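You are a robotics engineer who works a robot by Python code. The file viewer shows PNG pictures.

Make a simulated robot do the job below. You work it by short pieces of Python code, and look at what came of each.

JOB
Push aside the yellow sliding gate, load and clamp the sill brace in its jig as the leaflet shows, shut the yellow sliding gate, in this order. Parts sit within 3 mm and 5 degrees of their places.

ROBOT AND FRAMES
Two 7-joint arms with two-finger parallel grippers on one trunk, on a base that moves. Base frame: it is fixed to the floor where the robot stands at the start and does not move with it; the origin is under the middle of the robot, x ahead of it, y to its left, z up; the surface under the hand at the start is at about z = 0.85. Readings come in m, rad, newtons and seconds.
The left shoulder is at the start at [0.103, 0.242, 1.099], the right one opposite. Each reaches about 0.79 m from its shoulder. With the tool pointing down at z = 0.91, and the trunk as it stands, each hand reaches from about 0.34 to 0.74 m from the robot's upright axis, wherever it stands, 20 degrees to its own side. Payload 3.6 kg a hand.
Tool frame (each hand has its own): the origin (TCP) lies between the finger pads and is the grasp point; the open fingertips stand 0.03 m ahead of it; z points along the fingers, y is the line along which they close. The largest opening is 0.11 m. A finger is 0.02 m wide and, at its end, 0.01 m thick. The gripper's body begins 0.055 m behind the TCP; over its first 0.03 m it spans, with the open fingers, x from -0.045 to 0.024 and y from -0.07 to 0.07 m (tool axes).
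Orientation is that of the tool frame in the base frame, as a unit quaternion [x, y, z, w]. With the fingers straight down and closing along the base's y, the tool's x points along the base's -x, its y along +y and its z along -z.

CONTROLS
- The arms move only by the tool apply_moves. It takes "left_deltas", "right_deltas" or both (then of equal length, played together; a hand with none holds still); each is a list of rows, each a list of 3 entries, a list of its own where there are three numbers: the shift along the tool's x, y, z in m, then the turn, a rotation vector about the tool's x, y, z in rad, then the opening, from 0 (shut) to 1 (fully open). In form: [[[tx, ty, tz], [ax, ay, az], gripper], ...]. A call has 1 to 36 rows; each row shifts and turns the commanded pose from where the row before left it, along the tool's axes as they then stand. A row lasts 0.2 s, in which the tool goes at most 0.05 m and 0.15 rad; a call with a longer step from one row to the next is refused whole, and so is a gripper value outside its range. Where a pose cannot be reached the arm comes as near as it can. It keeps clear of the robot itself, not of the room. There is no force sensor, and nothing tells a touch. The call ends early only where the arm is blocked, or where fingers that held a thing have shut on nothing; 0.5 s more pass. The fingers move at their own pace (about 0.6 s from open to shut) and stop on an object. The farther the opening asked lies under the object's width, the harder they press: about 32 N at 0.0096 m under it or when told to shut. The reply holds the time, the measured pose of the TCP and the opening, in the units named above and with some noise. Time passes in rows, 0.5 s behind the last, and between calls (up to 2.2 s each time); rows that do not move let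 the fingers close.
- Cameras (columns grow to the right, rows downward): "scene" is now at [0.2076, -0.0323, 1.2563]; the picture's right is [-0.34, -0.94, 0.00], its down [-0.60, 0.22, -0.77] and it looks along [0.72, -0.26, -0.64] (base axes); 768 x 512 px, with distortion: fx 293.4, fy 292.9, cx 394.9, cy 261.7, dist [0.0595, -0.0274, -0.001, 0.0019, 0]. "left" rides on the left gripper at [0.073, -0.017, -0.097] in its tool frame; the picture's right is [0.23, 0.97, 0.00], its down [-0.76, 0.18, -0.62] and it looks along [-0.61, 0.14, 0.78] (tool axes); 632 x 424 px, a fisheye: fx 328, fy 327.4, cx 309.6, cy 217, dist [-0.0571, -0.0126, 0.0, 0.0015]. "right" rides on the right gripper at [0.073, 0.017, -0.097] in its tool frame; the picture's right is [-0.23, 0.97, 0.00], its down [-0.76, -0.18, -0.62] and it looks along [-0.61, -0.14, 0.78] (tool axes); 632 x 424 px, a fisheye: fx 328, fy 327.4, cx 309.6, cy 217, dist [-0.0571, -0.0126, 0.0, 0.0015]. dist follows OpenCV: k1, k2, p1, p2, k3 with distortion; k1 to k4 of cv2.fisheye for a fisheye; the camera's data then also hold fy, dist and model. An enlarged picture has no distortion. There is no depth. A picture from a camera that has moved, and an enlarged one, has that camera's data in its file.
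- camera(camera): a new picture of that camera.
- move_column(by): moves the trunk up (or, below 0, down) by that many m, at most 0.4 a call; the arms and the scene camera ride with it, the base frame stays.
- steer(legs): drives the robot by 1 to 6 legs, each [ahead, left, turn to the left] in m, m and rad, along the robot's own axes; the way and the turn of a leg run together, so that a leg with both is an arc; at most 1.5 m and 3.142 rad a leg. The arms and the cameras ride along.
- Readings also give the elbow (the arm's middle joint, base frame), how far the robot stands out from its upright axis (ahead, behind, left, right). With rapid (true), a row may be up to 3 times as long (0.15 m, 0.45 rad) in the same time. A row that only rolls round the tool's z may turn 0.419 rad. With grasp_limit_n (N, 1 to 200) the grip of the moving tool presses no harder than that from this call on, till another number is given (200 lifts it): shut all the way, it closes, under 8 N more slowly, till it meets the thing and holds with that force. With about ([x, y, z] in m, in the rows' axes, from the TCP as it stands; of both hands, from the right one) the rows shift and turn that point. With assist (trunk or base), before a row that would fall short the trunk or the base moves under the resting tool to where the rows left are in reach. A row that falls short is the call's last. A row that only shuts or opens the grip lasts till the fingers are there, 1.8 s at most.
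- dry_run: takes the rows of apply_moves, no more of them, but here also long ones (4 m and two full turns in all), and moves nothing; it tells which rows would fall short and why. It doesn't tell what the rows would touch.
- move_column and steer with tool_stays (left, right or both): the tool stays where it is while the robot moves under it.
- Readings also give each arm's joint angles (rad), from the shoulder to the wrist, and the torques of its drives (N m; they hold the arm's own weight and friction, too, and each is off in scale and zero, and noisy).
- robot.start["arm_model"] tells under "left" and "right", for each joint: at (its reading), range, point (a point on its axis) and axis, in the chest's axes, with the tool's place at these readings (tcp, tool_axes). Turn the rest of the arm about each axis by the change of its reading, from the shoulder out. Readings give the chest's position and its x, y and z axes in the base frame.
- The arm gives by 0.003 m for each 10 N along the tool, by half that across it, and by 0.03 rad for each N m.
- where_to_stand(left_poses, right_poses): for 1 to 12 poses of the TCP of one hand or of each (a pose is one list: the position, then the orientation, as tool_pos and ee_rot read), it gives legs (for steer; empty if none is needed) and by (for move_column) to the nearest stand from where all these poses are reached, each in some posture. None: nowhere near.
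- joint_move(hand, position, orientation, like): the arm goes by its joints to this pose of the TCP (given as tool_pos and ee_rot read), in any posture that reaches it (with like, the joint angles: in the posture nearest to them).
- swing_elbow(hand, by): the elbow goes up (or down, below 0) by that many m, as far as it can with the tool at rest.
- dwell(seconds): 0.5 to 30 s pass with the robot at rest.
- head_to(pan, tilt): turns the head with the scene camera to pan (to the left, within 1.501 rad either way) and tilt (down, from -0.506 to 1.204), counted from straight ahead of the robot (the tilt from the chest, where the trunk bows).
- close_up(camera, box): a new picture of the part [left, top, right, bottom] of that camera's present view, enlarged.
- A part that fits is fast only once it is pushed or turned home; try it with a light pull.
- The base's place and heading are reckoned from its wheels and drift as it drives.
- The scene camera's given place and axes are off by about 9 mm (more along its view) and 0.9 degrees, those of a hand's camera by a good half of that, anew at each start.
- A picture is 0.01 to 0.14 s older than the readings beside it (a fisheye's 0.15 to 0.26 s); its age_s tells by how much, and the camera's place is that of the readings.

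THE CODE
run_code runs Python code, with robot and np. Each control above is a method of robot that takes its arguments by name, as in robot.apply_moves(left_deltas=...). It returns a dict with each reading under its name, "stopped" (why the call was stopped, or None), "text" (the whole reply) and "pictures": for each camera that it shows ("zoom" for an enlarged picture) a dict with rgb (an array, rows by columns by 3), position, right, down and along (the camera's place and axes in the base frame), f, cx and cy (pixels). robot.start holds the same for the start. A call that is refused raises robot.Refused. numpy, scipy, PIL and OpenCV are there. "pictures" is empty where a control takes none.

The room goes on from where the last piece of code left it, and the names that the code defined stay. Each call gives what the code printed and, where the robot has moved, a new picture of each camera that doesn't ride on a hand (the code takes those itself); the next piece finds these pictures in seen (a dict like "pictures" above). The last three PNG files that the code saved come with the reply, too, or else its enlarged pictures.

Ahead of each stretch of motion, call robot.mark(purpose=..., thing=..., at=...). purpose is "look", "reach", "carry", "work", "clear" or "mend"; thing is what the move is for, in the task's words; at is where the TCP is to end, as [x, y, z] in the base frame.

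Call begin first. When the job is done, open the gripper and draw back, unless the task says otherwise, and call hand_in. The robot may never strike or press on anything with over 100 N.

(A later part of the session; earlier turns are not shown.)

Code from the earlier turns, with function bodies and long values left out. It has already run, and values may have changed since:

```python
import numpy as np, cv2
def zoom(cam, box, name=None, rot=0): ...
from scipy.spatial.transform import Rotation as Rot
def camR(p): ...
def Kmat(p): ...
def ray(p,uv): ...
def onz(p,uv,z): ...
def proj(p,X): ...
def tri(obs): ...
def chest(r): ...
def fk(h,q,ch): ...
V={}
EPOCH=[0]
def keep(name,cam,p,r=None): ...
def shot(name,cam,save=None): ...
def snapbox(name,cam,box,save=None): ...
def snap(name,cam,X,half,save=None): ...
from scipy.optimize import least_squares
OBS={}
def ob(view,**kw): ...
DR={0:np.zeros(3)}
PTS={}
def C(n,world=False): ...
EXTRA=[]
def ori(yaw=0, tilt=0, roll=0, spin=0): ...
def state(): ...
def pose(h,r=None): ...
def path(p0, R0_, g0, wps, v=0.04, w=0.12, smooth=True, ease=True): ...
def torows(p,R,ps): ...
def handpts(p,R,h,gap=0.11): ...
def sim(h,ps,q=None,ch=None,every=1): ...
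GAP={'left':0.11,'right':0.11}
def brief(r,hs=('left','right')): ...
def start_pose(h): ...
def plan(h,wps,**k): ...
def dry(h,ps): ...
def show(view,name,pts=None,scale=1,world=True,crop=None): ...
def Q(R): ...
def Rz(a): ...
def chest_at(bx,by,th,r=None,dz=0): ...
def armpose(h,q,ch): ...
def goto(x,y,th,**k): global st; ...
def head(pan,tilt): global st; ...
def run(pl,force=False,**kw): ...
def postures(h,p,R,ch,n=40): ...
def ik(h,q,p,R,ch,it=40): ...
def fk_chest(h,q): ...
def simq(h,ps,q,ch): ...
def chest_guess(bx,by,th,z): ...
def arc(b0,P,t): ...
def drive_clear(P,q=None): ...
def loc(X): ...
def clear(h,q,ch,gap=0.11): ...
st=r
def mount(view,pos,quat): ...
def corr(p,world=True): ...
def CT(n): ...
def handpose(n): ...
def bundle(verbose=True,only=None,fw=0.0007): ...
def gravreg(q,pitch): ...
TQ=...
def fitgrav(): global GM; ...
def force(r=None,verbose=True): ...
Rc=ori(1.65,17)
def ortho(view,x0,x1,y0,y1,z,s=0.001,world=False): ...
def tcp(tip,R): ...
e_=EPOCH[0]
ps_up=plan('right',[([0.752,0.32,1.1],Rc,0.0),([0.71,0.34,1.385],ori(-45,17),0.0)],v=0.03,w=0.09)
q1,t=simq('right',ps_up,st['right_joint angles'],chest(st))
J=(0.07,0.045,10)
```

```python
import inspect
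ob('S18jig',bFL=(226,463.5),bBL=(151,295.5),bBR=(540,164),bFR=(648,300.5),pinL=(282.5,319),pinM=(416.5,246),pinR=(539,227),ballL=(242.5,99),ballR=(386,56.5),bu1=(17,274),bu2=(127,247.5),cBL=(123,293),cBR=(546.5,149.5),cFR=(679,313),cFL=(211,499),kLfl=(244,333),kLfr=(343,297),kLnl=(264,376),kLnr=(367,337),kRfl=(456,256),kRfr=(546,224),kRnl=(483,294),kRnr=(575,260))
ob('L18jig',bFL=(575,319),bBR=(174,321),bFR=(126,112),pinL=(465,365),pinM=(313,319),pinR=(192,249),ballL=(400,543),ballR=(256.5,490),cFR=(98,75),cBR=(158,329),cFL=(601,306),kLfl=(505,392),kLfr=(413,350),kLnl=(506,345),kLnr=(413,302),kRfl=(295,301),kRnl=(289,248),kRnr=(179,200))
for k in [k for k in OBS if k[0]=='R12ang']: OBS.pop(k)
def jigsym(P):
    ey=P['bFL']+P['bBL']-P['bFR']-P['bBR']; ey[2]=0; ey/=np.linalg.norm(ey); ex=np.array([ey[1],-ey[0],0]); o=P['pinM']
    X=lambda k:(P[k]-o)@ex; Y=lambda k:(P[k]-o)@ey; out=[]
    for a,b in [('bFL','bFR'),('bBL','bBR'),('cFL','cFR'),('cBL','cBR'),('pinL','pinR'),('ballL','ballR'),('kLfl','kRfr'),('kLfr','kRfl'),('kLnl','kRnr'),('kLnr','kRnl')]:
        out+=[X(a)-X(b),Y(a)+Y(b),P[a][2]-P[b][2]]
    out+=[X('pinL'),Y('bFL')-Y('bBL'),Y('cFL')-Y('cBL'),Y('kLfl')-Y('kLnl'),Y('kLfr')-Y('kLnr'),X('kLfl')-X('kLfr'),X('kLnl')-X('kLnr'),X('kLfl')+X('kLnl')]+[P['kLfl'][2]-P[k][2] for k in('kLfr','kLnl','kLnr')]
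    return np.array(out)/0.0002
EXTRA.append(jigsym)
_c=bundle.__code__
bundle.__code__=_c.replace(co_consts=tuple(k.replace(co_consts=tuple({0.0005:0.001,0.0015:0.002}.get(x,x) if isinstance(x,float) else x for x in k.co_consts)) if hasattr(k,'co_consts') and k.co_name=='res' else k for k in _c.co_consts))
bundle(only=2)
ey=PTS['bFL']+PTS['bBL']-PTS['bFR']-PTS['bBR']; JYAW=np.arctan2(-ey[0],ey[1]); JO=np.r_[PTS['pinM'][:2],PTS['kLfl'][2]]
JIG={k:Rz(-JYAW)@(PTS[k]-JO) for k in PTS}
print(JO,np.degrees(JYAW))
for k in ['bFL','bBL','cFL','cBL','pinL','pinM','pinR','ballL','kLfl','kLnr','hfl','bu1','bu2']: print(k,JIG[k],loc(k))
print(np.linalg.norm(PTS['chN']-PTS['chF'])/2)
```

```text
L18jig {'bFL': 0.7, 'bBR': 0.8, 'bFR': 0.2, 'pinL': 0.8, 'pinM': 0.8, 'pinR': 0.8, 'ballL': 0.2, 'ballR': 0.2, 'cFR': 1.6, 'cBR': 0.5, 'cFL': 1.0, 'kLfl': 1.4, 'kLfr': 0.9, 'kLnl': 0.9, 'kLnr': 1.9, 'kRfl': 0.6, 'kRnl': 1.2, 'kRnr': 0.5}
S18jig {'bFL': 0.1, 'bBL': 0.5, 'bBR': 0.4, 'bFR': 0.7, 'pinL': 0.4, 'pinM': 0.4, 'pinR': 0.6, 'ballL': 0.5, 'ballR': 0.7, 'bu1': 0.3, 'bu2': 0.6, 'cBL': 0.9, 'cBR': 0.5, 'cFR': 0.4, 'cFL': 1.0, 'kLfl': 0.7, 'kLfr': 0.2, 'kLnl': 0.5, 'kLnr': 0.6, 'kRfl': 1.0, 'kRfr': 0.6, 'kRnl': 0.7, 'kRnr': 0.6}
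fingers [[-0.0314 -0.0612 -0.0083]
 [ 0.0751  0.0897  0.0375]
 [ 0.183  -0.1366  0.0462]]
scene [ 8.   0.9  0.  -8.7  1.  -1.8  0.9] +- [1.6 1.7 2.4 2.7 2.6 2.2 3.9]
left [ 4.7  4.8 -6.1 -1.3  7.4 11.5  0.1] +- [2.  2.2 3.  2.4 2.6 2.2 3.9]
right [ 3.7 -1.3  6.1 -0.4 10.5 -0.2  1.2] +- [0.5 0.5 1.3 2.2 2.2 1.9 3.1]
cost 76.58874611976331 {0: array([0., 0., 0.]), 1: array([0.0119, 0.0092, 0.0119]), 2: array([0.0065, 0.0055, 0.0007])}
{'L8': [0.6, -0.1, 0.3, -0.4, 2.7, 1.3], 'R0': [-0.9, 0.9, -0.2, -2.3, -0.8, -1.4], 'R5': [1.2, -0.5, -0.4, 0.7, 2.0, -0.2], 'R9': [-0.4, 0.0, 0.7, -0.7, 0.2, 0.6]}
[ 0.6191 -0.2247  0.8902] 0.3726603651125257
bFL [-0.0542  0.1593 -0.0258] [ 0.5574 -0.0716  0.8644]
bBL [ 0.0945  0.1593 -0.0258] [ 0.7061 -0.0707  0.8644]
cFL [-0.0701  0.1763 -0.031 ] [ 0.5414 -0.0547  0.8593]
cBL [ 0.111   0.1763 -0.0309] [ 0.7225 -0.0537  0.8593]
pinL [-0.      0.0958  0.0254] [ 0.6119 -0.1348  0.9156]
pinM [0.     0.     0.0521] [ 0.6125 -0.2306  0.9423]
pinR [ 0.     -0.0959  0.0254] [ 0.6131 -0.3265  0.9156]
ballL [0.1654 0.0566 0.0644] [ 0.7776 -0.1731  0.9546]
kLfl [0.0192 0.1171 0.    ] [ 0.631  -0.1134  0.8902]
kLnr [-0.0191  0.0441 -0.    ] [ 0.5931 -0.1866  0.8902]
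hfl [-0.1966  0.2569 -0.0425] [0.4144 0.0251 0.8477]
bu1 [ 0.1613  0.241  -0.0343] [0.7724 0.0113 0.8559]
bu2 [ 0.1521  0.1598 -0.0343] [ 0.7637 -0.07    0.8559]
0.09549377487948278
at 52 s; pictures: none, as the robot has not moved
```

```python
def onplane(p,uv,n,d0):
    o,d=ray(p,uv); return o+d*(d0-n@o)/(n@d)
snapbox('R18chan','right',[170,60,450,320])
up=ori(0,17.25).T@[0,0,1]
for h in (-0.033,-0.034,-0.035,-0.036):
    M=onplane(CT('R16chan'),(283,270),up,h); F=onplane(CT('R16chan'),(351.5,459.5),up,h); a=onplane(CT('R16chan'),(302,502),up,h); b=onplane(CT('R16chan'),(428,484),up,h)
    print(h,M,F,np.linalg.norm(F-M),a,b,np.linalg.norm((a+b)/2-M))
from scipy.optimize import brentq
h=brentq(lambda h:np.linalg.norm(onplane(CT('R16chan'),(283,270),up,h)-onplane(CT('R16chan'),(351.5,459.5),up,h))-0.0958,-0.05,-0.02)
HM=onplane(CT('R16chan'),(283,270),up,h); print(h,HM)
jy=np.degrees(JYAW-DR[EPOCH[0]][2]); Rp=ori(-90+jy,17.0)
a=loc('pinM')+[0,0,0.003+0.011]-Rp@HM; print(a)
ps=plan('right',[(a+[-0.012,-0.02,0.25],Rp,0),(a+[-0.003,0,0.06],Rp,0)],v=0.035); ps+=path(ps[-1][0],Rp,0,[(a,Rp,0)],v=0.015)
print(simq('right',ps,st['right_joint angles'],chest(st))[1])
robot.mark(purpose="carry", thing="sill brace channel", at=(a-[0,0,0.063]).tolist())
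r=run({'right':ps}); force()
shot('R19','right','a.png'); snapbox('S19jig','scene',[330,210,490,325],'b.png'); snapbox('L19jig','left',[75,25,175,125],'c.png');
```

```text
-0.033 [ 0.0064 -0.0006  0.0326] [-0.0855 -0.0006  0.0611] 0.09624771487643163 [-0.1132 -0.0252  0.0697] [-0.1148  0.0246  0.0702] 0.1261224085395858
-0.034 [ 0.0058 -0.0008  0.0338] [-0.087  -0.0008  0.0626] 0.09721463761630662 [-0.1151 -0.0257  0.0713] [-0.1166  0.0247  0.0718] 0.1273894580999966
-0.035 [ 0.0052 -0.001   0.035 ] [-0.0886 -0.001   0.0642] 0.0981815603561816 [-0.1169 -0.0262  0.0729] [-0.1185  0.0247  0.0734] 0.1286565076604074
-0.036 [ 0.0045 -0.0012  0.0363] [-0.0901 -0.0012  0.0657] 0.09914848309605655 [-0.1187 -0.0266  0.0746] [-0.1203  0.0248  0.0751] 0.12992355722081822
-0.03253696933791264 [ 0.0067 -0.0005  0.032 ]
[ 0.613  -0.2277  0.9889]
clear (0.087, 'gate', 'upper') jm [0.6  1.2  0.44 0.87 0.53 0.57 0.89] e 0.000 q2max 1.03 end [ 1.35  0.8  -1.88  1.33 -2.3   1.51 -1.15]
t 55.9 stopped None base [0.0758, 0.0598, 0.2] chest [0.0846, 0.0609, 1.3827]
right [0.6124, -0.227, 0.9897] [0.696, 0.702, -0.105, 0.107] gap 0.0558 
  q [1.361, 0.796, -1.895, 1.349, -2.3, 1.513, -1.136] 
  tq [25.04, 3.19, 6.82, -0.25, -0.24, 0.19, -0.11] elbow [0.4144, -0.3307, 1.3162]
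  err mm [-0.6  0.7  0.8] deg [-0.25 -0.09  0.17]
["right joints allow a turn about the tool's z of: [4.363, -1.92]"]
  dtq [ 4.32  0.29  0.88 -0.53 -0.1   0.13 -0.05] F on hand [ 0.2 -0.1 -6.5] rest [ 1.54  0.12 -0.48 -0.46  0.11 -0.05 -0.05]
at 56 s; pictures: scene, a.png, b.png, c.png
```

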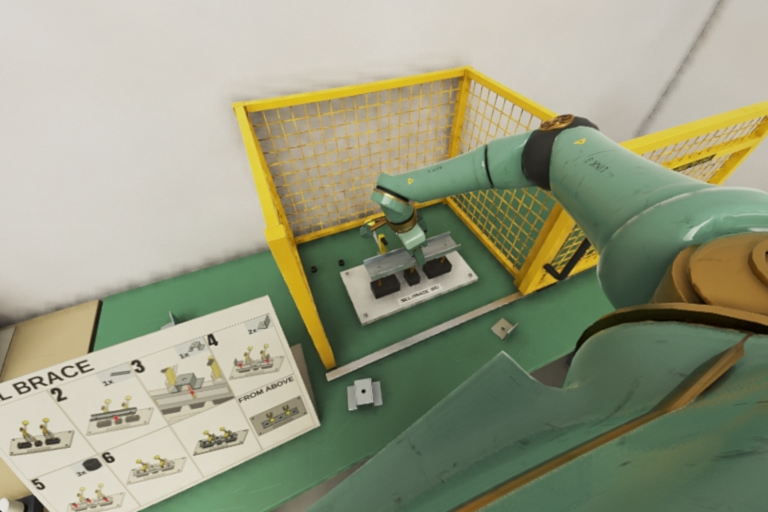

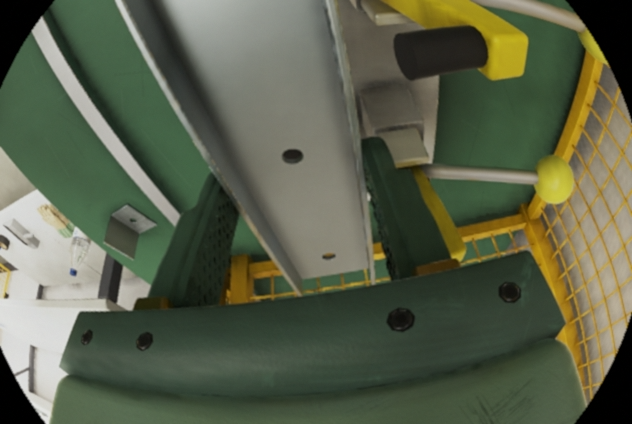

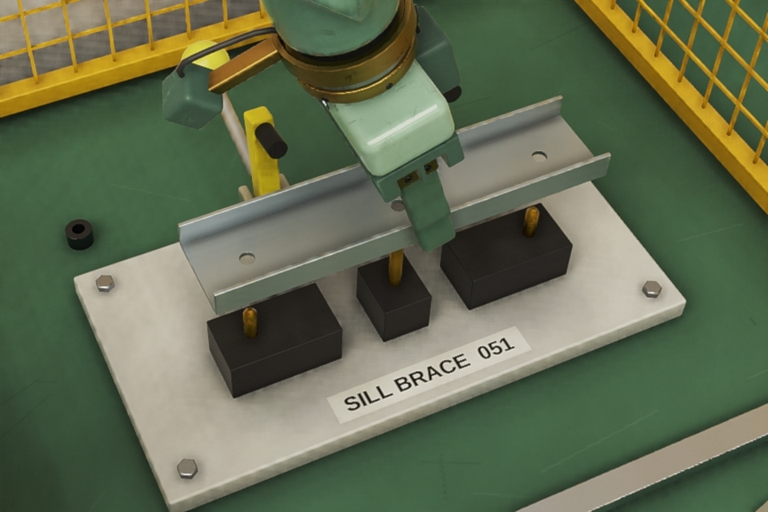

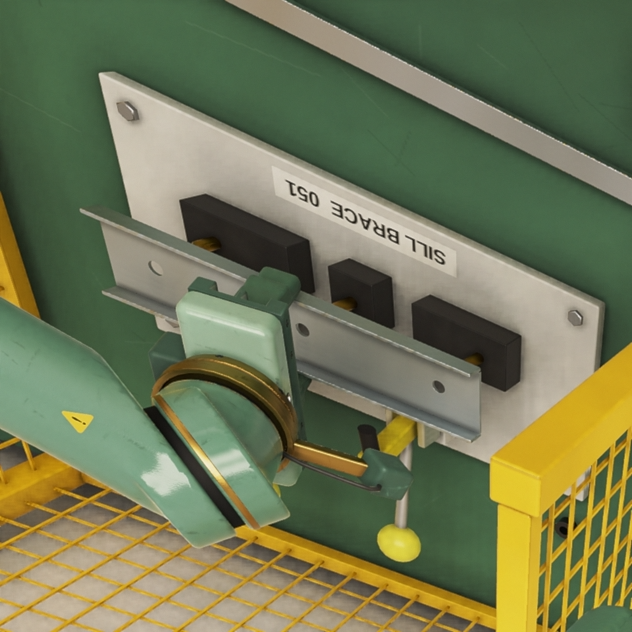

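```python
snapbox('S19z','scene',[355,222,475,302],'a.png')
snapbox('R19z','right',[350,60,590,240],'b.png')
snapbox('R19a','right',[95,185,175,265],'c.png')
ct=CT('R19')
for uv in [(310,293),(527,251),(80,313)]: print('rail',onplane(ct,uv,np.array([0,0,1.]),-0.055))
for uv in [(310,388),(562,322)]: print('rail top',onplane(ct,uv,np.array([1.,0,0]),0.02),onplane(ct,uv,np.array([1.,0,0]),0.024))
print('padL',tri([(C('S19jig'),(277,147)),(C('L19jig'),(365,429)),(C('R19'),(403,56))]))
print('armL top',tri([(C('S19jig'),(258,113)),(C('L19jig'),(368,464)),(C('R19'),(513,55))]))
```

```text
rail [ 0.0241  0.0101 -0.055 ]
rail [ 0.0231  0.0534 -0.055 ]
rail [ 0.0228 -0.0535 -0.055 ]
rail top [ 0.02    0.009  -0.0718] [ 0.024   0.0099 -0.0734]
rail top [ 0.02    0.0554 -0.0714] [ 0.024   0.0525 -0.073 ]
padL (array([ 0.6514, -0.1695,  0.997 ]), [0.0020560027733141635, 0.0012866627579772502, 0.002793541858433078])
armL top (array([ 0.6874, -0.1742,  0.9887]), [0.0018940780731606128, 0.0005198988351071739, 0.002355351620027749])
at 56 s; pictures: a.png, b.png, c.png
```

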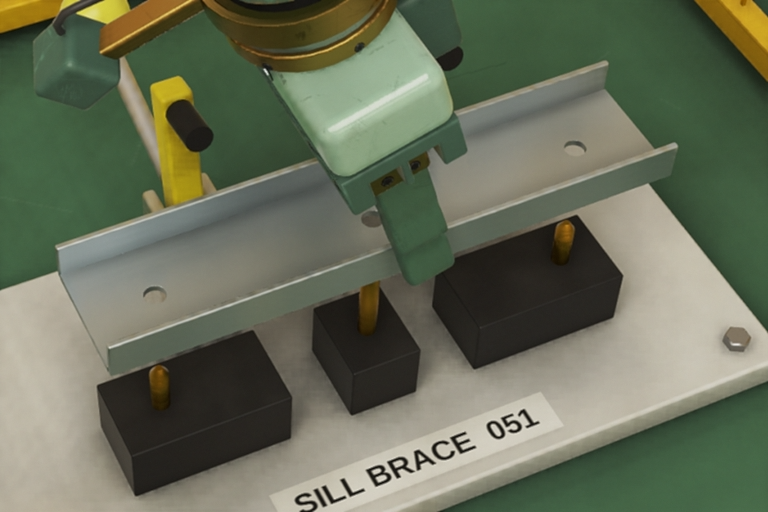

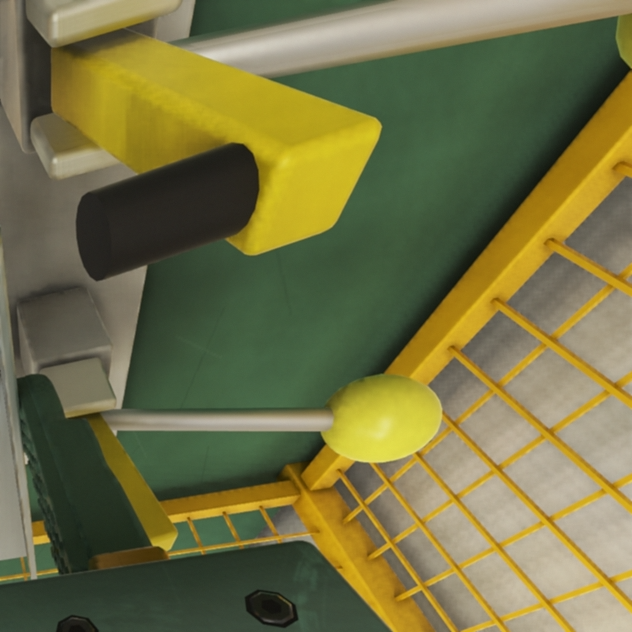

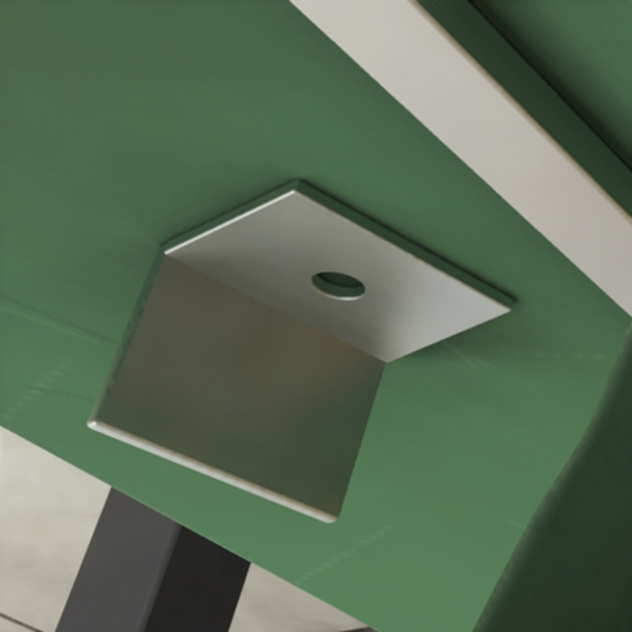

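```python
def solve_rel(obs,held,static=None,sp=0.004,sr=0.005,sh=0.0005,shr=0.002,verbose=True):
    # obs: {view:{name:uv}}; held: {name: point in tool frame}; returns true hand pose (local frame) and held points in the local frame
    p0,R0_=pose('right'); others=sorted({V[v]['cam'] for v in obs}-{'right'}); static=static or {}
    hc=np.mean(list(held.values()),axis=0) if held else np.zeros(3); D=[]
    for v,o in obs.items():
        c=CT(v) if V[v]['cam']=='right' else C(v); R=camR(c)
        for k,uv in o.items(): D.append((v,k,V[v]['cam'],c['position'],R,R.T@ray(c,uv)[1],c['f']))
    def hp_(x): return p0+x[:3],cv2.Rodrigues(x[3:6].copy())[0]@R0_
    def hpt(x,X): return hc+x[6:9]+cv2.Rodrigues(x[9:12].copy())[0]@(X-hc)
    def res(x,rep=False):
        p,R=hp_(x); out=[x[:3]/sp,x[3:6]/sr,x[6:9]/sh,x[9:12]/shr]
        for i in range(len(others)): out+=[x[12+6*i:15+6*i]/0.003,x[15+6*i:18+6*i]/0.004]
        for v,k,cam,cp,cR,d,f in D:
            X=p+R@hpt(x,held[k]) if k in held else (static[k] if k in static else loc(k))
            if cam=='right': o=p+R@cp; Rr=R@cR
            else: i=others.index(cam); o=cp+x[12+6*i:15+6*i]; Rr=cv2.Rodrigues(x[15+6*i:18+6*i].copy())[0]@cR
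            e=Rr.T@(X-o); L=np.linalg.norm(e); e=e-L*d
            if rep: print(f'{v}.{k}:{np.linalg.norm(e)*1000:.1f}',end=' ')
            out.append(e/np.hypot(L/f*0.8,0.0001 if k in held else (0.0003 if k.startswith('pin') else 0.0005 if k[0] in 'bck' else 0.001)))
        return np.concatenate(out)
    s=least_squares(res,np.zeros(12+6*len(others)),x_scale=0.001,loss='soft_l1',f_scale=2)
    if verbose: res(s.x,True); print()
    cov=np.linalg.inv(s.jac.T@s.jac); G=np.c_[np.eye(3),np.zeros((3,3)),R0_,np.zeros((3,len(s.x)-9))]
    print('hand true-reading mm',(s.x[:3]*1000).round(1),'deg',np.degrees(s.x[3:6]).round(2),'in hand',(s.x[6:9]*1000).round(1),np.degrees(s.x[9:12]).round(2),'sd',(1000*np.sqrt(np.diag(G@cov@G.T))).round(2))
    p,R=hp_(s.x); return p,R,{k:p+R@hpt(s.x,X) for k,X in held.items()}
def injig(X): return (Rz(-(JYAW-DR[EPOCH[0]][2]))@(X-loc(JO))*1000).round(1)
ax=ori(0,17.25).T@[1,0,0]; HM[1]=-0.0003
heldC={'hM':HM,'hR':HM+0.0958*ax,'hL':HM-0.0958*ax}
snapbox('L19z','left',[85,35,160,90],'a.png')
o19={'S19z':dict(hL=(154.5,294),hR=(574.5,148.5),hM=(372,218.5),pinL=(159.5,366),pinR=(566,221),bFR=(737.5,336.5),kLfl=(97,385),kLfr=(253,330),kLnl=(129,458),kLnr=(292,397),kRfr=(578,215),kRnr=(623,274),kRnl=(478,327)),
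'S19jig':dict(bBL=(105,282.5),bFL=(187,467),pinL=(250,308),hL=(247,257.5),hR=(539,156.5)),
'L19jig':dict(hR=(156,268),hM=(302.5,330),hL=(439,387),bFL=(575,318.5),bFR=(125.5,111.5),ballL=(399.5,542.5),kLfl=(505,391.5),kRnr=(179,200),cFR=(97.5,74)),
'R19z':dict(ballR=(380,418)),
'R19a':dict(ang=(338.5,286),abl=(296,191),abf=(511,309),atn=(93,424),atf=(334,520))}
p_,R_,H=solve_rel(o19,heldC)
for k in H: print(k,injig(H[k]))
for drop in (['R19z','R19a'],['L19jig'],['S19z','S19jig']):
    p_,R_,H2=solve_rel({k:v for k,v in o19.items() if k not in drop},heldC,verbose=False); print(drop,[injig(H2[k]) for k in H2])
```

```text
S19z.hL:0.0 S19z.hR:0.2 S19z.hM:0.1 S19z.pinL:0.4 S19z.pinR:0.2 S19z.bFR:0.4 S19z.kLfl:0.7 S19z.kLfr:0.7 S19z.kLnl:1.1 S19z.kLnr:0.6 S19z.kRfr:0.2 S19z.kRnr:0.1 S19z.kRnl:0.3 S19jig.bBL:0.1 S19jig.bFL:0.2 S19jig.pinL:0.3 S19jig.hL:0.3 S19jig.hR:0.2 L19jig.hR:0.5 L19jig.hM:0.1 L19jig.hL:0.3 L19jig.bFL:0.2 L19jig.bFR:0.4 L19jig.ballL:0.6 L19jig.kLfl:0.9 L19jig.kRnr:0.6 L19jig.cFR:1.0 R19z.ballR:0.2 R19a.ang:0.6 R19a.abl:0.2 R19a.abf:0.5 R19a.atn:0.8 R19a.atf:1.2 
hand true-reading mm [ 6.2 -2.9 -2. ] deg [-0.01  0.08  0.14] in hand [ 0.4 -0.   0.2] [0.01 0.06 0.04] sd [0.68 0.39 0.8 ]
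hM [ 5.8 -2.  64.6]
hR [  6.2 -97.8  64.5]
hL [ 5.3 93.8 64.7]
hand true-reading mm [ 6.1 -2.5 -2.5] deg [ 0.11 -0.01  0.04] in hand [-0.   0.1  0. ] [-0.    0.02 -0.01] sd [1.09 0.64 1.44]
['R19z', 'R19a'] [array([ 5.8, -2. , 64.4]), array([  6.2, -97.8,  64.2]), array([ 5.5, 93.8, 64.6])]
hand true-reading mm [ 6.1 -2.9 -1.9] deg [0.01 0.07 0.15] in hand [ 0.4 -0.   0.2] [0.01 0.06 0.04] sd [0.75 0.4  0.84]
['L19jig'] [array([ 5.7, -2. , 64.7]), array([  6.2, -97.8,  64.6]), array([ 5.2, 93.8, 64.9])]
hand true-reading mm [ 5.9 -2.6 -2. ] deg [-0.15  0.01  0.17] in hand [0.3 0.  0.1] [0.   0.01 0.01] sd [0.85 0.7  0.86]
['S19z', 'S19jig'] [array([ 5.6, -1.9, 64.8]), array([  6.1, -97.7,  65. ]), array([ 5.1, 93.9, 64.6])]
at 56 s; pictures: a.png
```

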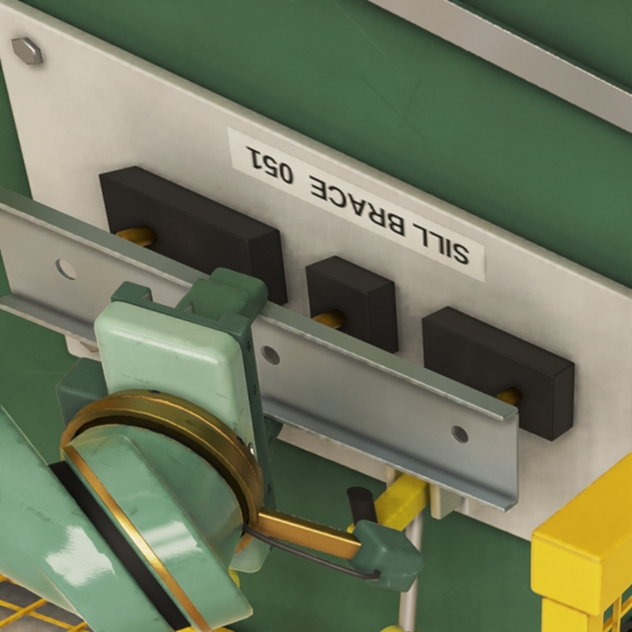

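```python
def nudge(d_mm,rot_deg=(0,0,0),gap=None,about=None,v=0.006,h='right',**kw):
    p,R=start_pose(h); Rn=Rot.from_rotvec(np.radians(rot_deg)).as_matrix()@R; ab=np.array([0,0,0.03]) if about is None else np.array(about)
    pn=p+R@ab-Rn@ab+np.array(d_mm)/1000
    r=run({h:plan(h,[(pn,Rn,GAP[h] if gap is None else gap)],v=v)},**kw); force(); return r
nudge([-5.8,2.0,-9],(0,0,-0.25))
snapbox('S20z','scene',[355,222,475,302],'a.png'); snapbox('L20z','left',[85,35,160,90],'b.png'); snapbox('R20h','right',[242,106,342,206],'c.png'); snapbox('R20z','right',[350,60,590,240]); snapbox('R20a','right',[95,185,175,265]);
```

```text
t 57.5 stopped None base [0.0758, 0.0598, 0.2] chest [0.0846, 0.0609, 1.3827]
right [0.6071, -0.2257, 0.9802] [0.7, 0.699, -0.105, 0.104] gap 0.0558 
  q [1.34, 0.794, -1.895, 1.349, -2.304, 1.499, -1.114] 
  tq [23.52, 3.02, 6.88, -0.05, -0.24, 0.28, -0.08] elbow [0.4167, -0.3286, 1.3128]
  err mm [-0.1 -0.   0.3] deg [ 0.01  0.07 -0.18]
["right joints allow a turn about the tool's z of: [4.363, -1.92]"]
  dtq [ 2.95 -0.07  1.02 -0.4  -0.1   0.21 -0.02] F on hand [ 0.4 -0.  -6. ] rest [ 0.52 -0.29 -0.14 -0.37  0.05 -0.01 -0.02]
at 57 s; pictures: scene, a.png, b.png, c.png
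```

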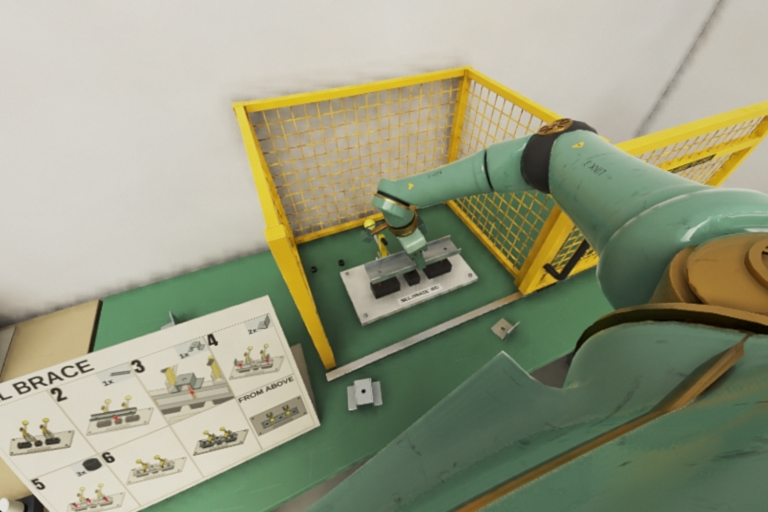

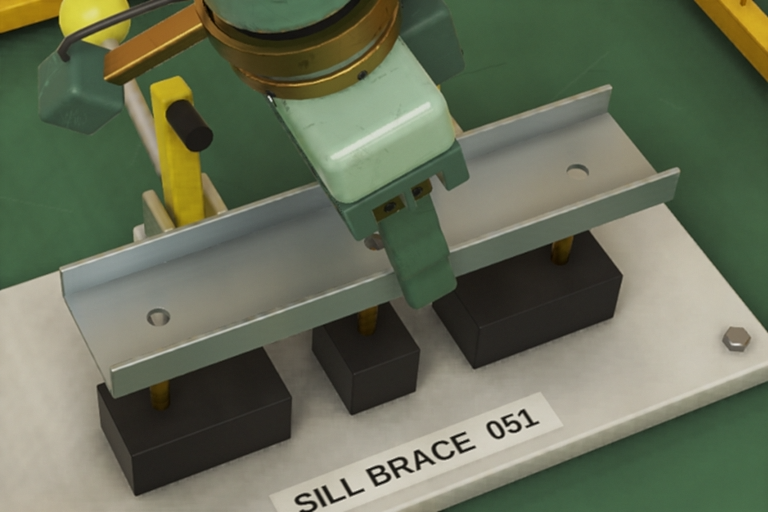

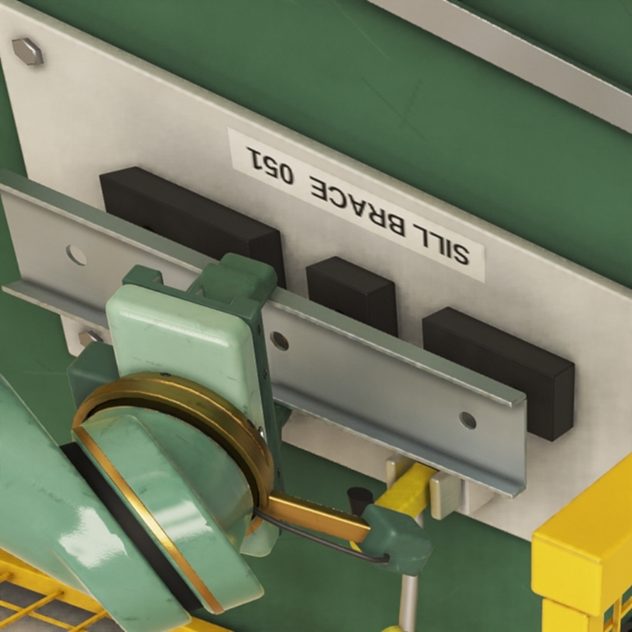

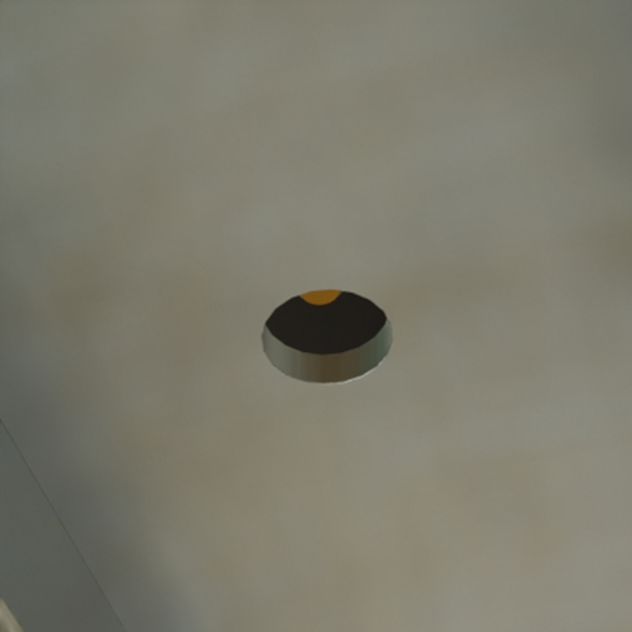

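```python
nudge([0,0,-25],v=0.005)
snapbox('S21z','scene',[355,222,475,302],'a.png'); snapbox('L21z','left',[85,35,160,90],'b.png'); snapbox('R21chan','right',[170,60,450,320],'c.png');
```

```text
t 59.2 stopped None base [0.0758, 0.0598, 0.2] chest [0.0845, 0.0615, 1.3827]
right [0.6082, -0.2251, 0.9571] [0.699, 0.7, -0.105, 0.104] gap 0.0558 
  q [1.285, 0.759, -1.887, 1.283, -2.299, 1.445, -1.105] 
  tq [22.67, 5.95, 5.71, -1.08, -0.63, 0.21, -0.09] elbow [0.4162, -0.3177, 1.2975]
  err mm [1.  0.6 2.2] deg [ 0.01  0.09 -0.02]
["right joints allow a turn about the tool's z of: [4.363, -1.92]"]
  dtq [ 2.    2.44  0.15 -1.43 -0.49  0.14 -0.03] F on hand [-0.7  2.7 -3.4] rest [ 0.41  0.77  0.01 -0.34  0.09 -0.04 -0.03]
at 59 s; pictures: scene, a.png, b.png, c.png
```

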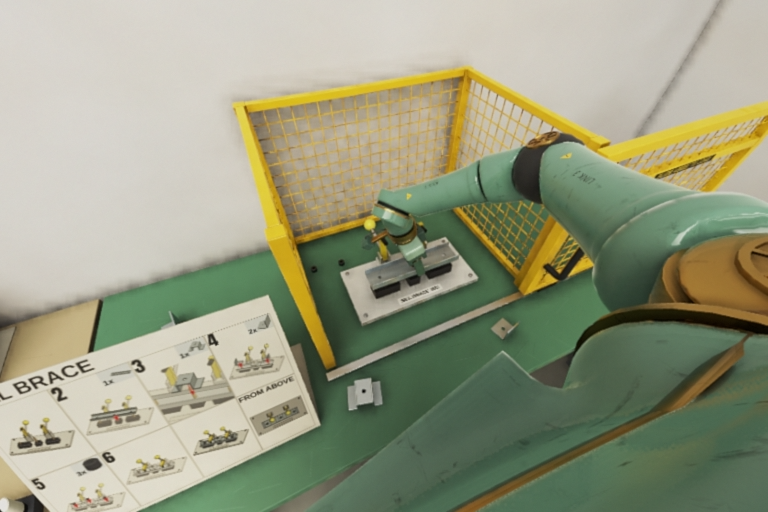

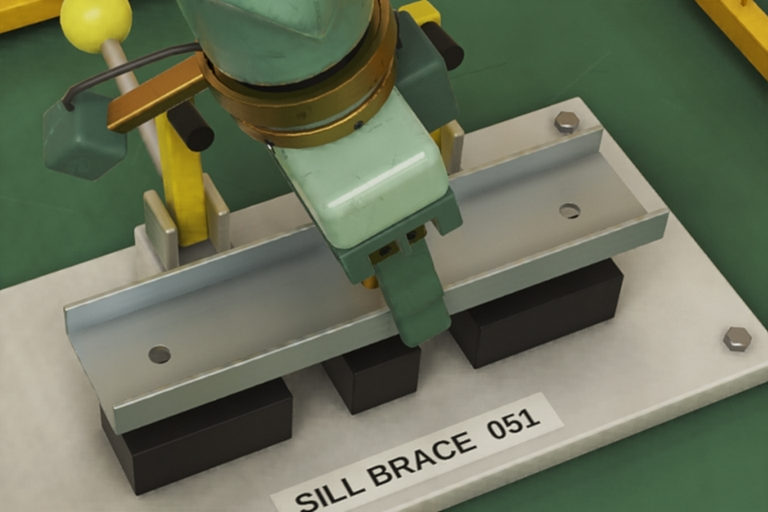

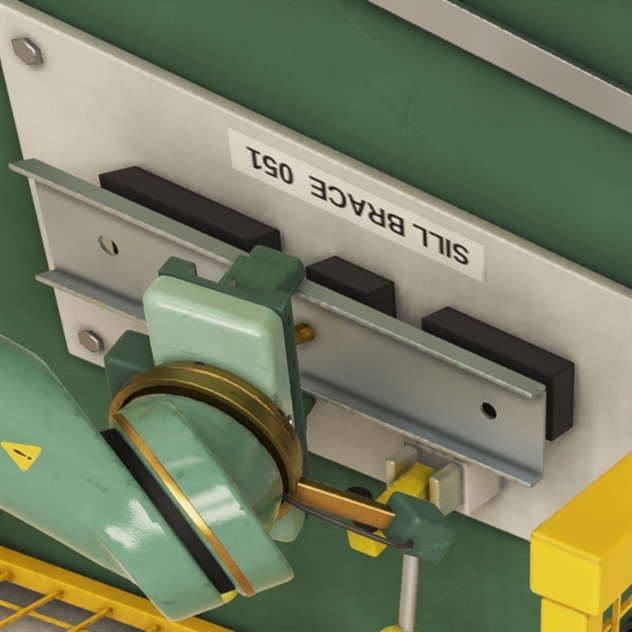

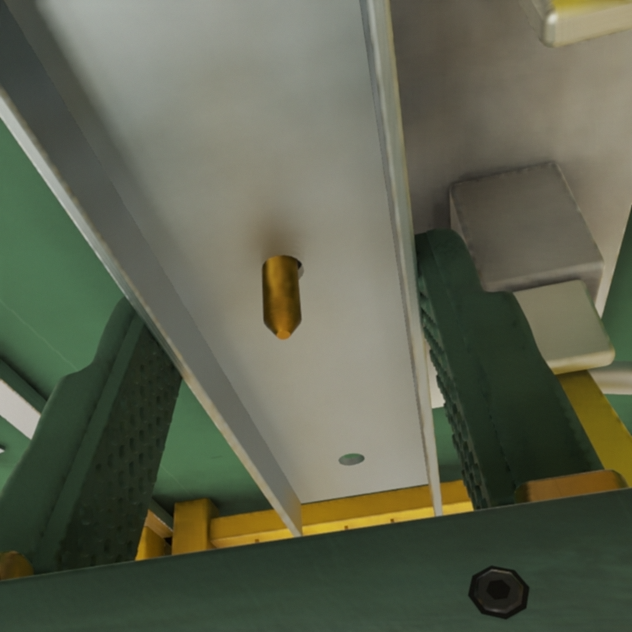

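```python
nudge([-0.7,1.0,-14],v=0.004)
F=force(verbose=False)
if F[2]<4: nudge([-0.3,0.3,-13],v=0.004)
snapbox('S22z','scene',[355,222,475,302],'a.png'); snapbox('L22z','left',[85,35,160,90],'b.png'); snapbox('R22chan','right',[170,60,450,320],'c.png');
```

```text
t 60.4 stopped None base [0.0758, 0.0598, 0.198] chest [0.0849, 0.061, 1.3827]
right [0.6064, -0.2246, 0.9422] [0.699, 0.699, -0.106, 0.105] gap 0.0558 
  q [1.253, 0.738, -1.883, 1.244, -2.299, 1.415, -1.094] 
  tq [22.99, 4.19, 6.1, 0.05, -0.31, 0.28, -0.08] elbow [0.4167, -0.3141, 1.2864]
  err mm [-0.1  0.1  1.3] deg [-0.17  0.08 -0.1 ]
["right joints allow a turn about the tool's z of: [4.363, -1.92]"]
  dtq [ 2.31  0.47  0.73 -0.29 -0.17  0.21 -0.02] F on hand [ 0.3  0.4 -5.2] rest [ 0.24 -0.01 -0.08 -0.1   0.02 -0.01 -0.02]
t 61.7 stopped None base [0.0758, 0.0598, 0.2] chest [0.0848, 0.0611, 1.3827]
right [0.6065, -0.2236, 0.9291] [0.698, 0.7, -0.106, 0.107] gap 0.0558 
  q [1.222, 0.714, -1.878, 1.199, -2.295, 1.389, -1.093] 
  tq [21.68, 3.76, 5.8, 0.19, 0.05, 0.26, -0.07] elbow [0.4157, -0.3047, 1.2812]
  err mm [0.3 0.8 1.2] deg [-0.33 -0.06  0.09]
["right joints allow a turn about the tool's z of: [4.363, -1.92]"]
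  dtq [ 0.95 -0.14  0.64 -0.12  0.19  0.18 -0.01] F on hand [ 1.  -0.7 -3.1] rest [ 0.03  0.07  0.13 -0.46  0.07 -0.01 -0.01]
at 62 s; pictures: scene, a.png, b.png, c.png
```

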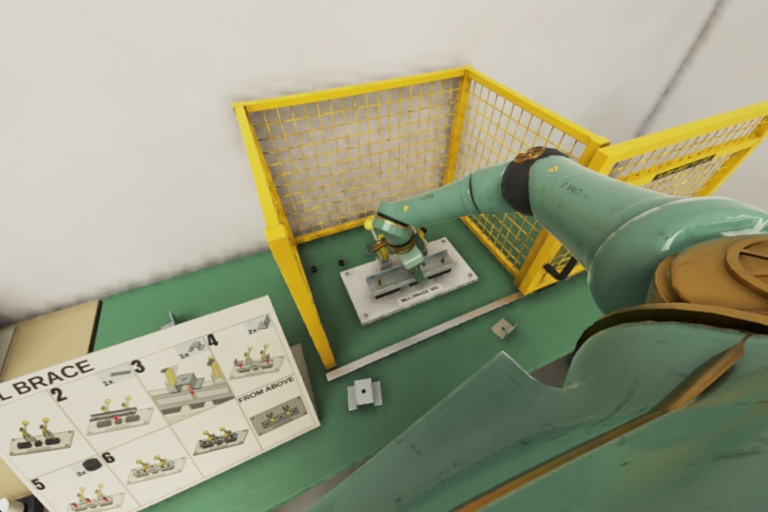

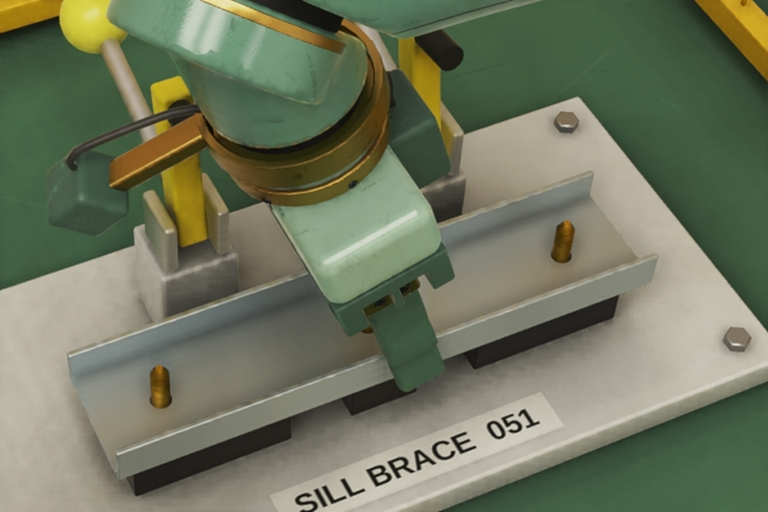

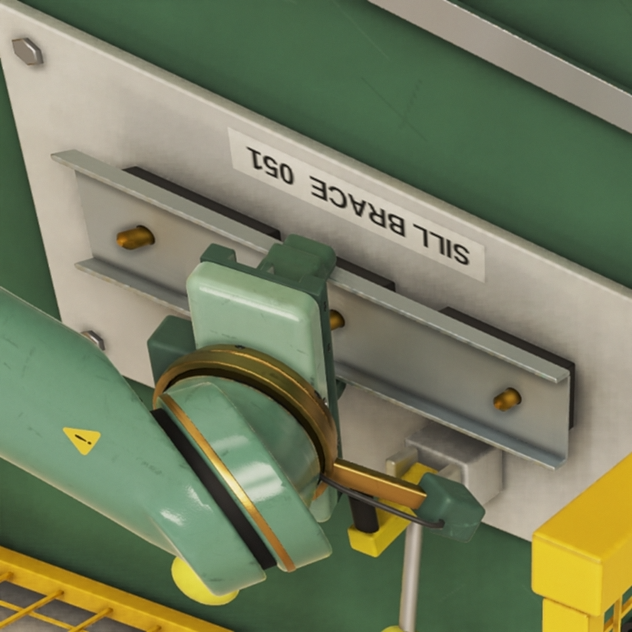

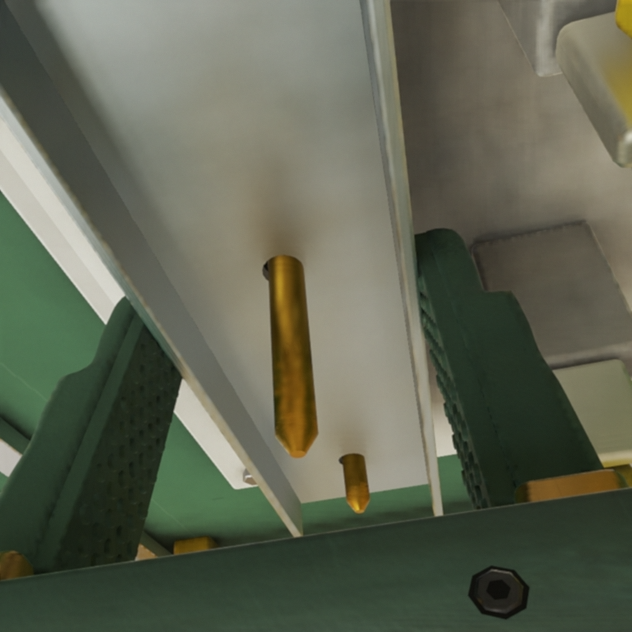

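```python
nudge([0.6,0,-2.5],v=0.004)
a,Rp=start_pose('right')
hl=(loc('hnl')+loc('hfl')-loc('hnr')-loc('hfr'))/2; hyaw=np.degrees(np.arctan2(-hl[0],hl[1])); hc_=loc('hat'); print(hyaw,hc_,np.linalg.norm(hl),np.linalg.norm(loc('hfl')-loc('hnl')),np.linalg.norm(loc('tfl')-loc('tfr')),loc('hfl'))
Rh=ori(hyaw,10); b=tcp([hc_[0],hc_[1],0.859],Rh); bh=b+[0,0,0.04]
ps1=[(a,Rp,0.068)]+path(a,Rp,0.068,[(a+[0,0,0.06],Rp,0.068)],v=0.02)
ps2=path(ps1[-1][0],Rp,0.068,[([0.54,-0.2,1.02],ori(-65,14),0.065),([0.42,-0.07,0.99],ori(-25,10),0.06),(bh+[0,0,0.025],Rh,0.06),(bh,Rh,0.06)],v=0.03,w=0.11)
print(simq('right',ps1+ps2,st['right_joint angles'],chest(st))[1]); dry('right',ps1+ps2)
robot.mark(purpose="clear", thing="sill brace channel", at=ps1[-1][0].tolist())
r=run({'right':ps1}); force()
snapbox('S23z','scene',[355,222,475,302],'a.png'); shot('R23','right','b.png'); snapbox('R23z','right',[170,0,450,260],'c.png');
```

```text
t 62.1 stopped None base [0.0758, 0.0598, 0.2] chest [0.0848, 0.0604, 1.3826]
right [0.6066, -0.2236, 0.929] [0.698, 0.7, -0.107, 0.106] gap 0.0558 
  q [1.22, 0.709, -1.876, 1.189, -2.29, 1.388, -1.101] 
  tq [19.34, 2.0, 5.07, 0.05, 0.2, 0.07, -0.11] elbow [0.415, -0.3056, 1.2793]
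  err mm [-0.2  0.8  3.6] deg [-0.33  0.1   0.06]
["right joints allow a turn about the tool's z of: [4.363, -1.92]"]
  dtq [-1.45 -1.89 -0.07 -0.24  0.34 -0.   -0.05] F on hand [ 0.6 -1.   2.2] rest [-0.29 -1.19  0.2  -0.75  0.04  0.03 -0.05]
-14.630712133392883 [ 0.382  -0.0036  0.8753] 0.07167318007109445 0.047871597210815825 0.035609608286866073 [0.4144 0.0251 0.8477]
clear (0.013, 'wallL', 'hand') jm [1.52 0.84 0.42 0.37 0.05 1.36 1.74] e 0.000 q2max 0.97 end [ 1.22  0.44 -2.14  1.99 -2.82  1.46 -1.23]
every row is in reach
t 64.1 stopped None base [0.0758, 0.0598, 0.2] chest [0.0845, 0.0605, 1.3824]
right [0.6063, -0.2245, 0.987] [0.7, 0.7, -0.102, 0.104] gap 0.0677 
  q [1.354, 0.805, -1.897, 1.375, -2.306, 1.506, -1.107] 
  tq [20.27, 1.77, 5.48, -0.26, -0.1, 0.15, -0.08] elbow [0.4146, -0.3283, 1.3131]
  err mm [-0.5 -0.1  1.6] deg [ 0.26 -0.16 -0.06]
["right joints allow a turn about the tool's z of: [4.363, -2.094]"]
  dtq [-0.22 -1.2  -0.47 -0.63  0.04  0.08 -0.02] F on hand [0.2 0.4 0.9] rest [ 0.28 -1.42 -0.12 -0.56  0.02  0.03 -0.02]
at 64 s; pictures: scene, a.png, b.png, c.png
```

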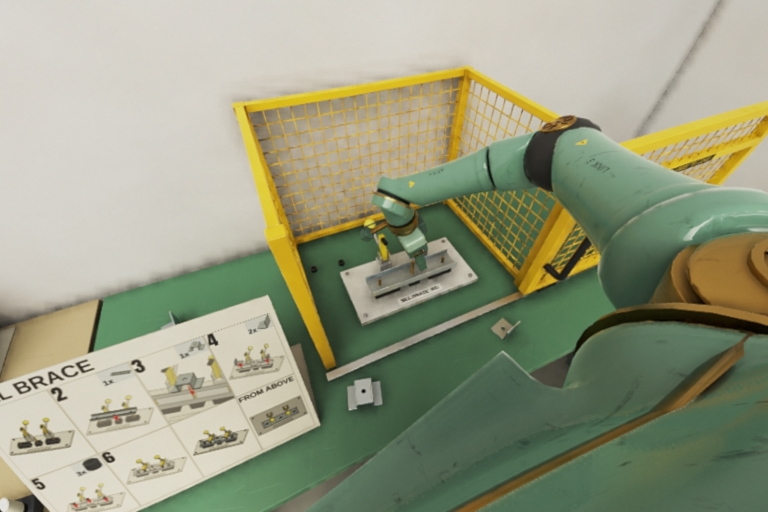

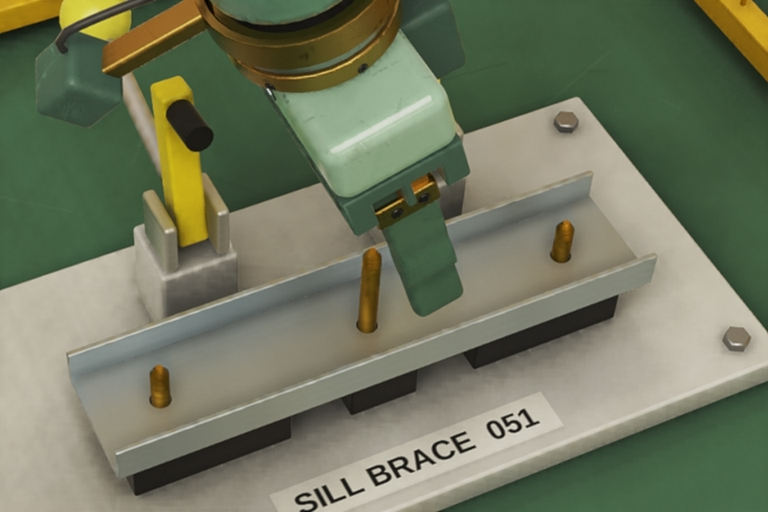

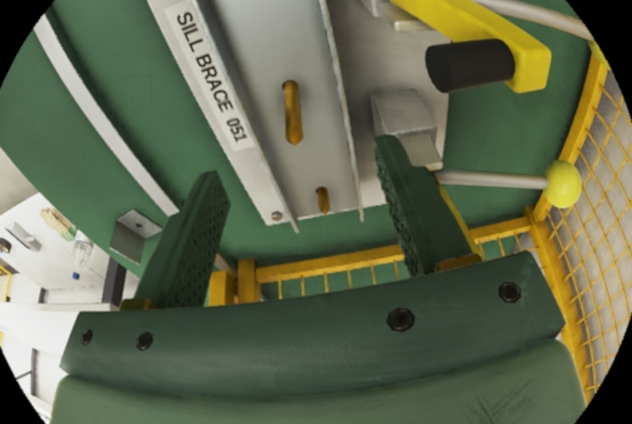

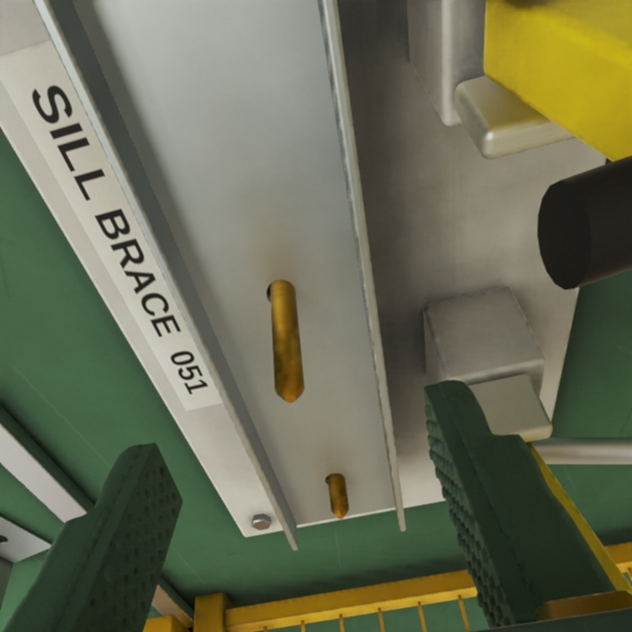

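```python
def handpts(p,R,h,gap=0.11):
    s=1 if h=='right' else -1; w=max(0.056,gap/2+0.018)
    L=[[x,y,z] for x in(-0.026,0.026) for y in(-w,-w/2,0,w/2,w) for z in(-0.055,-0.075,-0.105)]+[[x,s*0.017+y,z] for x in(0.055,0.08,0.105) for y in(-0.025,0,0.025) for z in(-0.085,-0.125)]
    L+=[[-0.05,y,z] for y in(-0.028,0,0.028) for z in(-0.07,-0.12)]
    L+=[[x,y*(gap/2+t),z] for x in(-.01,.01) for y in(-1,1) for z,t in((0.03,0.01),(-0.005,0.016),(-0.05,0.018))]
    return p+np.array(L)@R.T
snapbox('L23z','left',[85,35,160,90])
TQ.append((st['right_joint angles'],0.0295,st['right_joint torques']))
print(simq('right',ps2,st['right_joint angles'],chest(st))[1])
robot.mark(purpose="reach", thing="sill brace hat bracket", at=b.tolist())
r=run({'right':ps2}); force()
shot('R24','right','a.png'); snap('R24hat','right',hc_-[0,0,0.01],0.06,'b.png'); snap('S24hat','scene',hc_,0.06,'c.png');
```

```text
clear (0.035, 'wallL', 'hand') jm [1.52 0.84 0.42 0.37 0.05 1.36 1.74] e 0.000 q2max 0.97 end [ 1.22  0.44 -2.14  1.99 -2.81  1.46 -1.23]
t 67.7 stopped None base [0.0758, 0.0598, 0.2] chest [0.0844, 0.0603, 1.3824]
right [0.376, -0.0023, 0.93] [0.127, 0.988, -0.011, 0.089] gap 0.0617 
  q [1.223, 0.431, -2.145, 2.004, -2.824, 1.477, -1.223] 
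  tq [15.91, 0.41, 4.69, 3.5, -0.2, -0.02, -0.1] elbow [0.435, -0.2271, 1.2592]
  err mm [-1.   0.   1.5] deg [-0.02 -0.29 -0.01]
["right joints allow a turn about the tool's z of: [4.189, -2.269]"]
  dtq [-1.02 -0.45 -0.03 -0.28 -0.11 -0.04 -0.04] F on hand [-0.4 -0.4  1.7] rest [-0.81 -0.44  0.11  0.02 -0.04  0.05 -0.04]
at 68 s; pictures: scene, a.png, b.png, c.png
```

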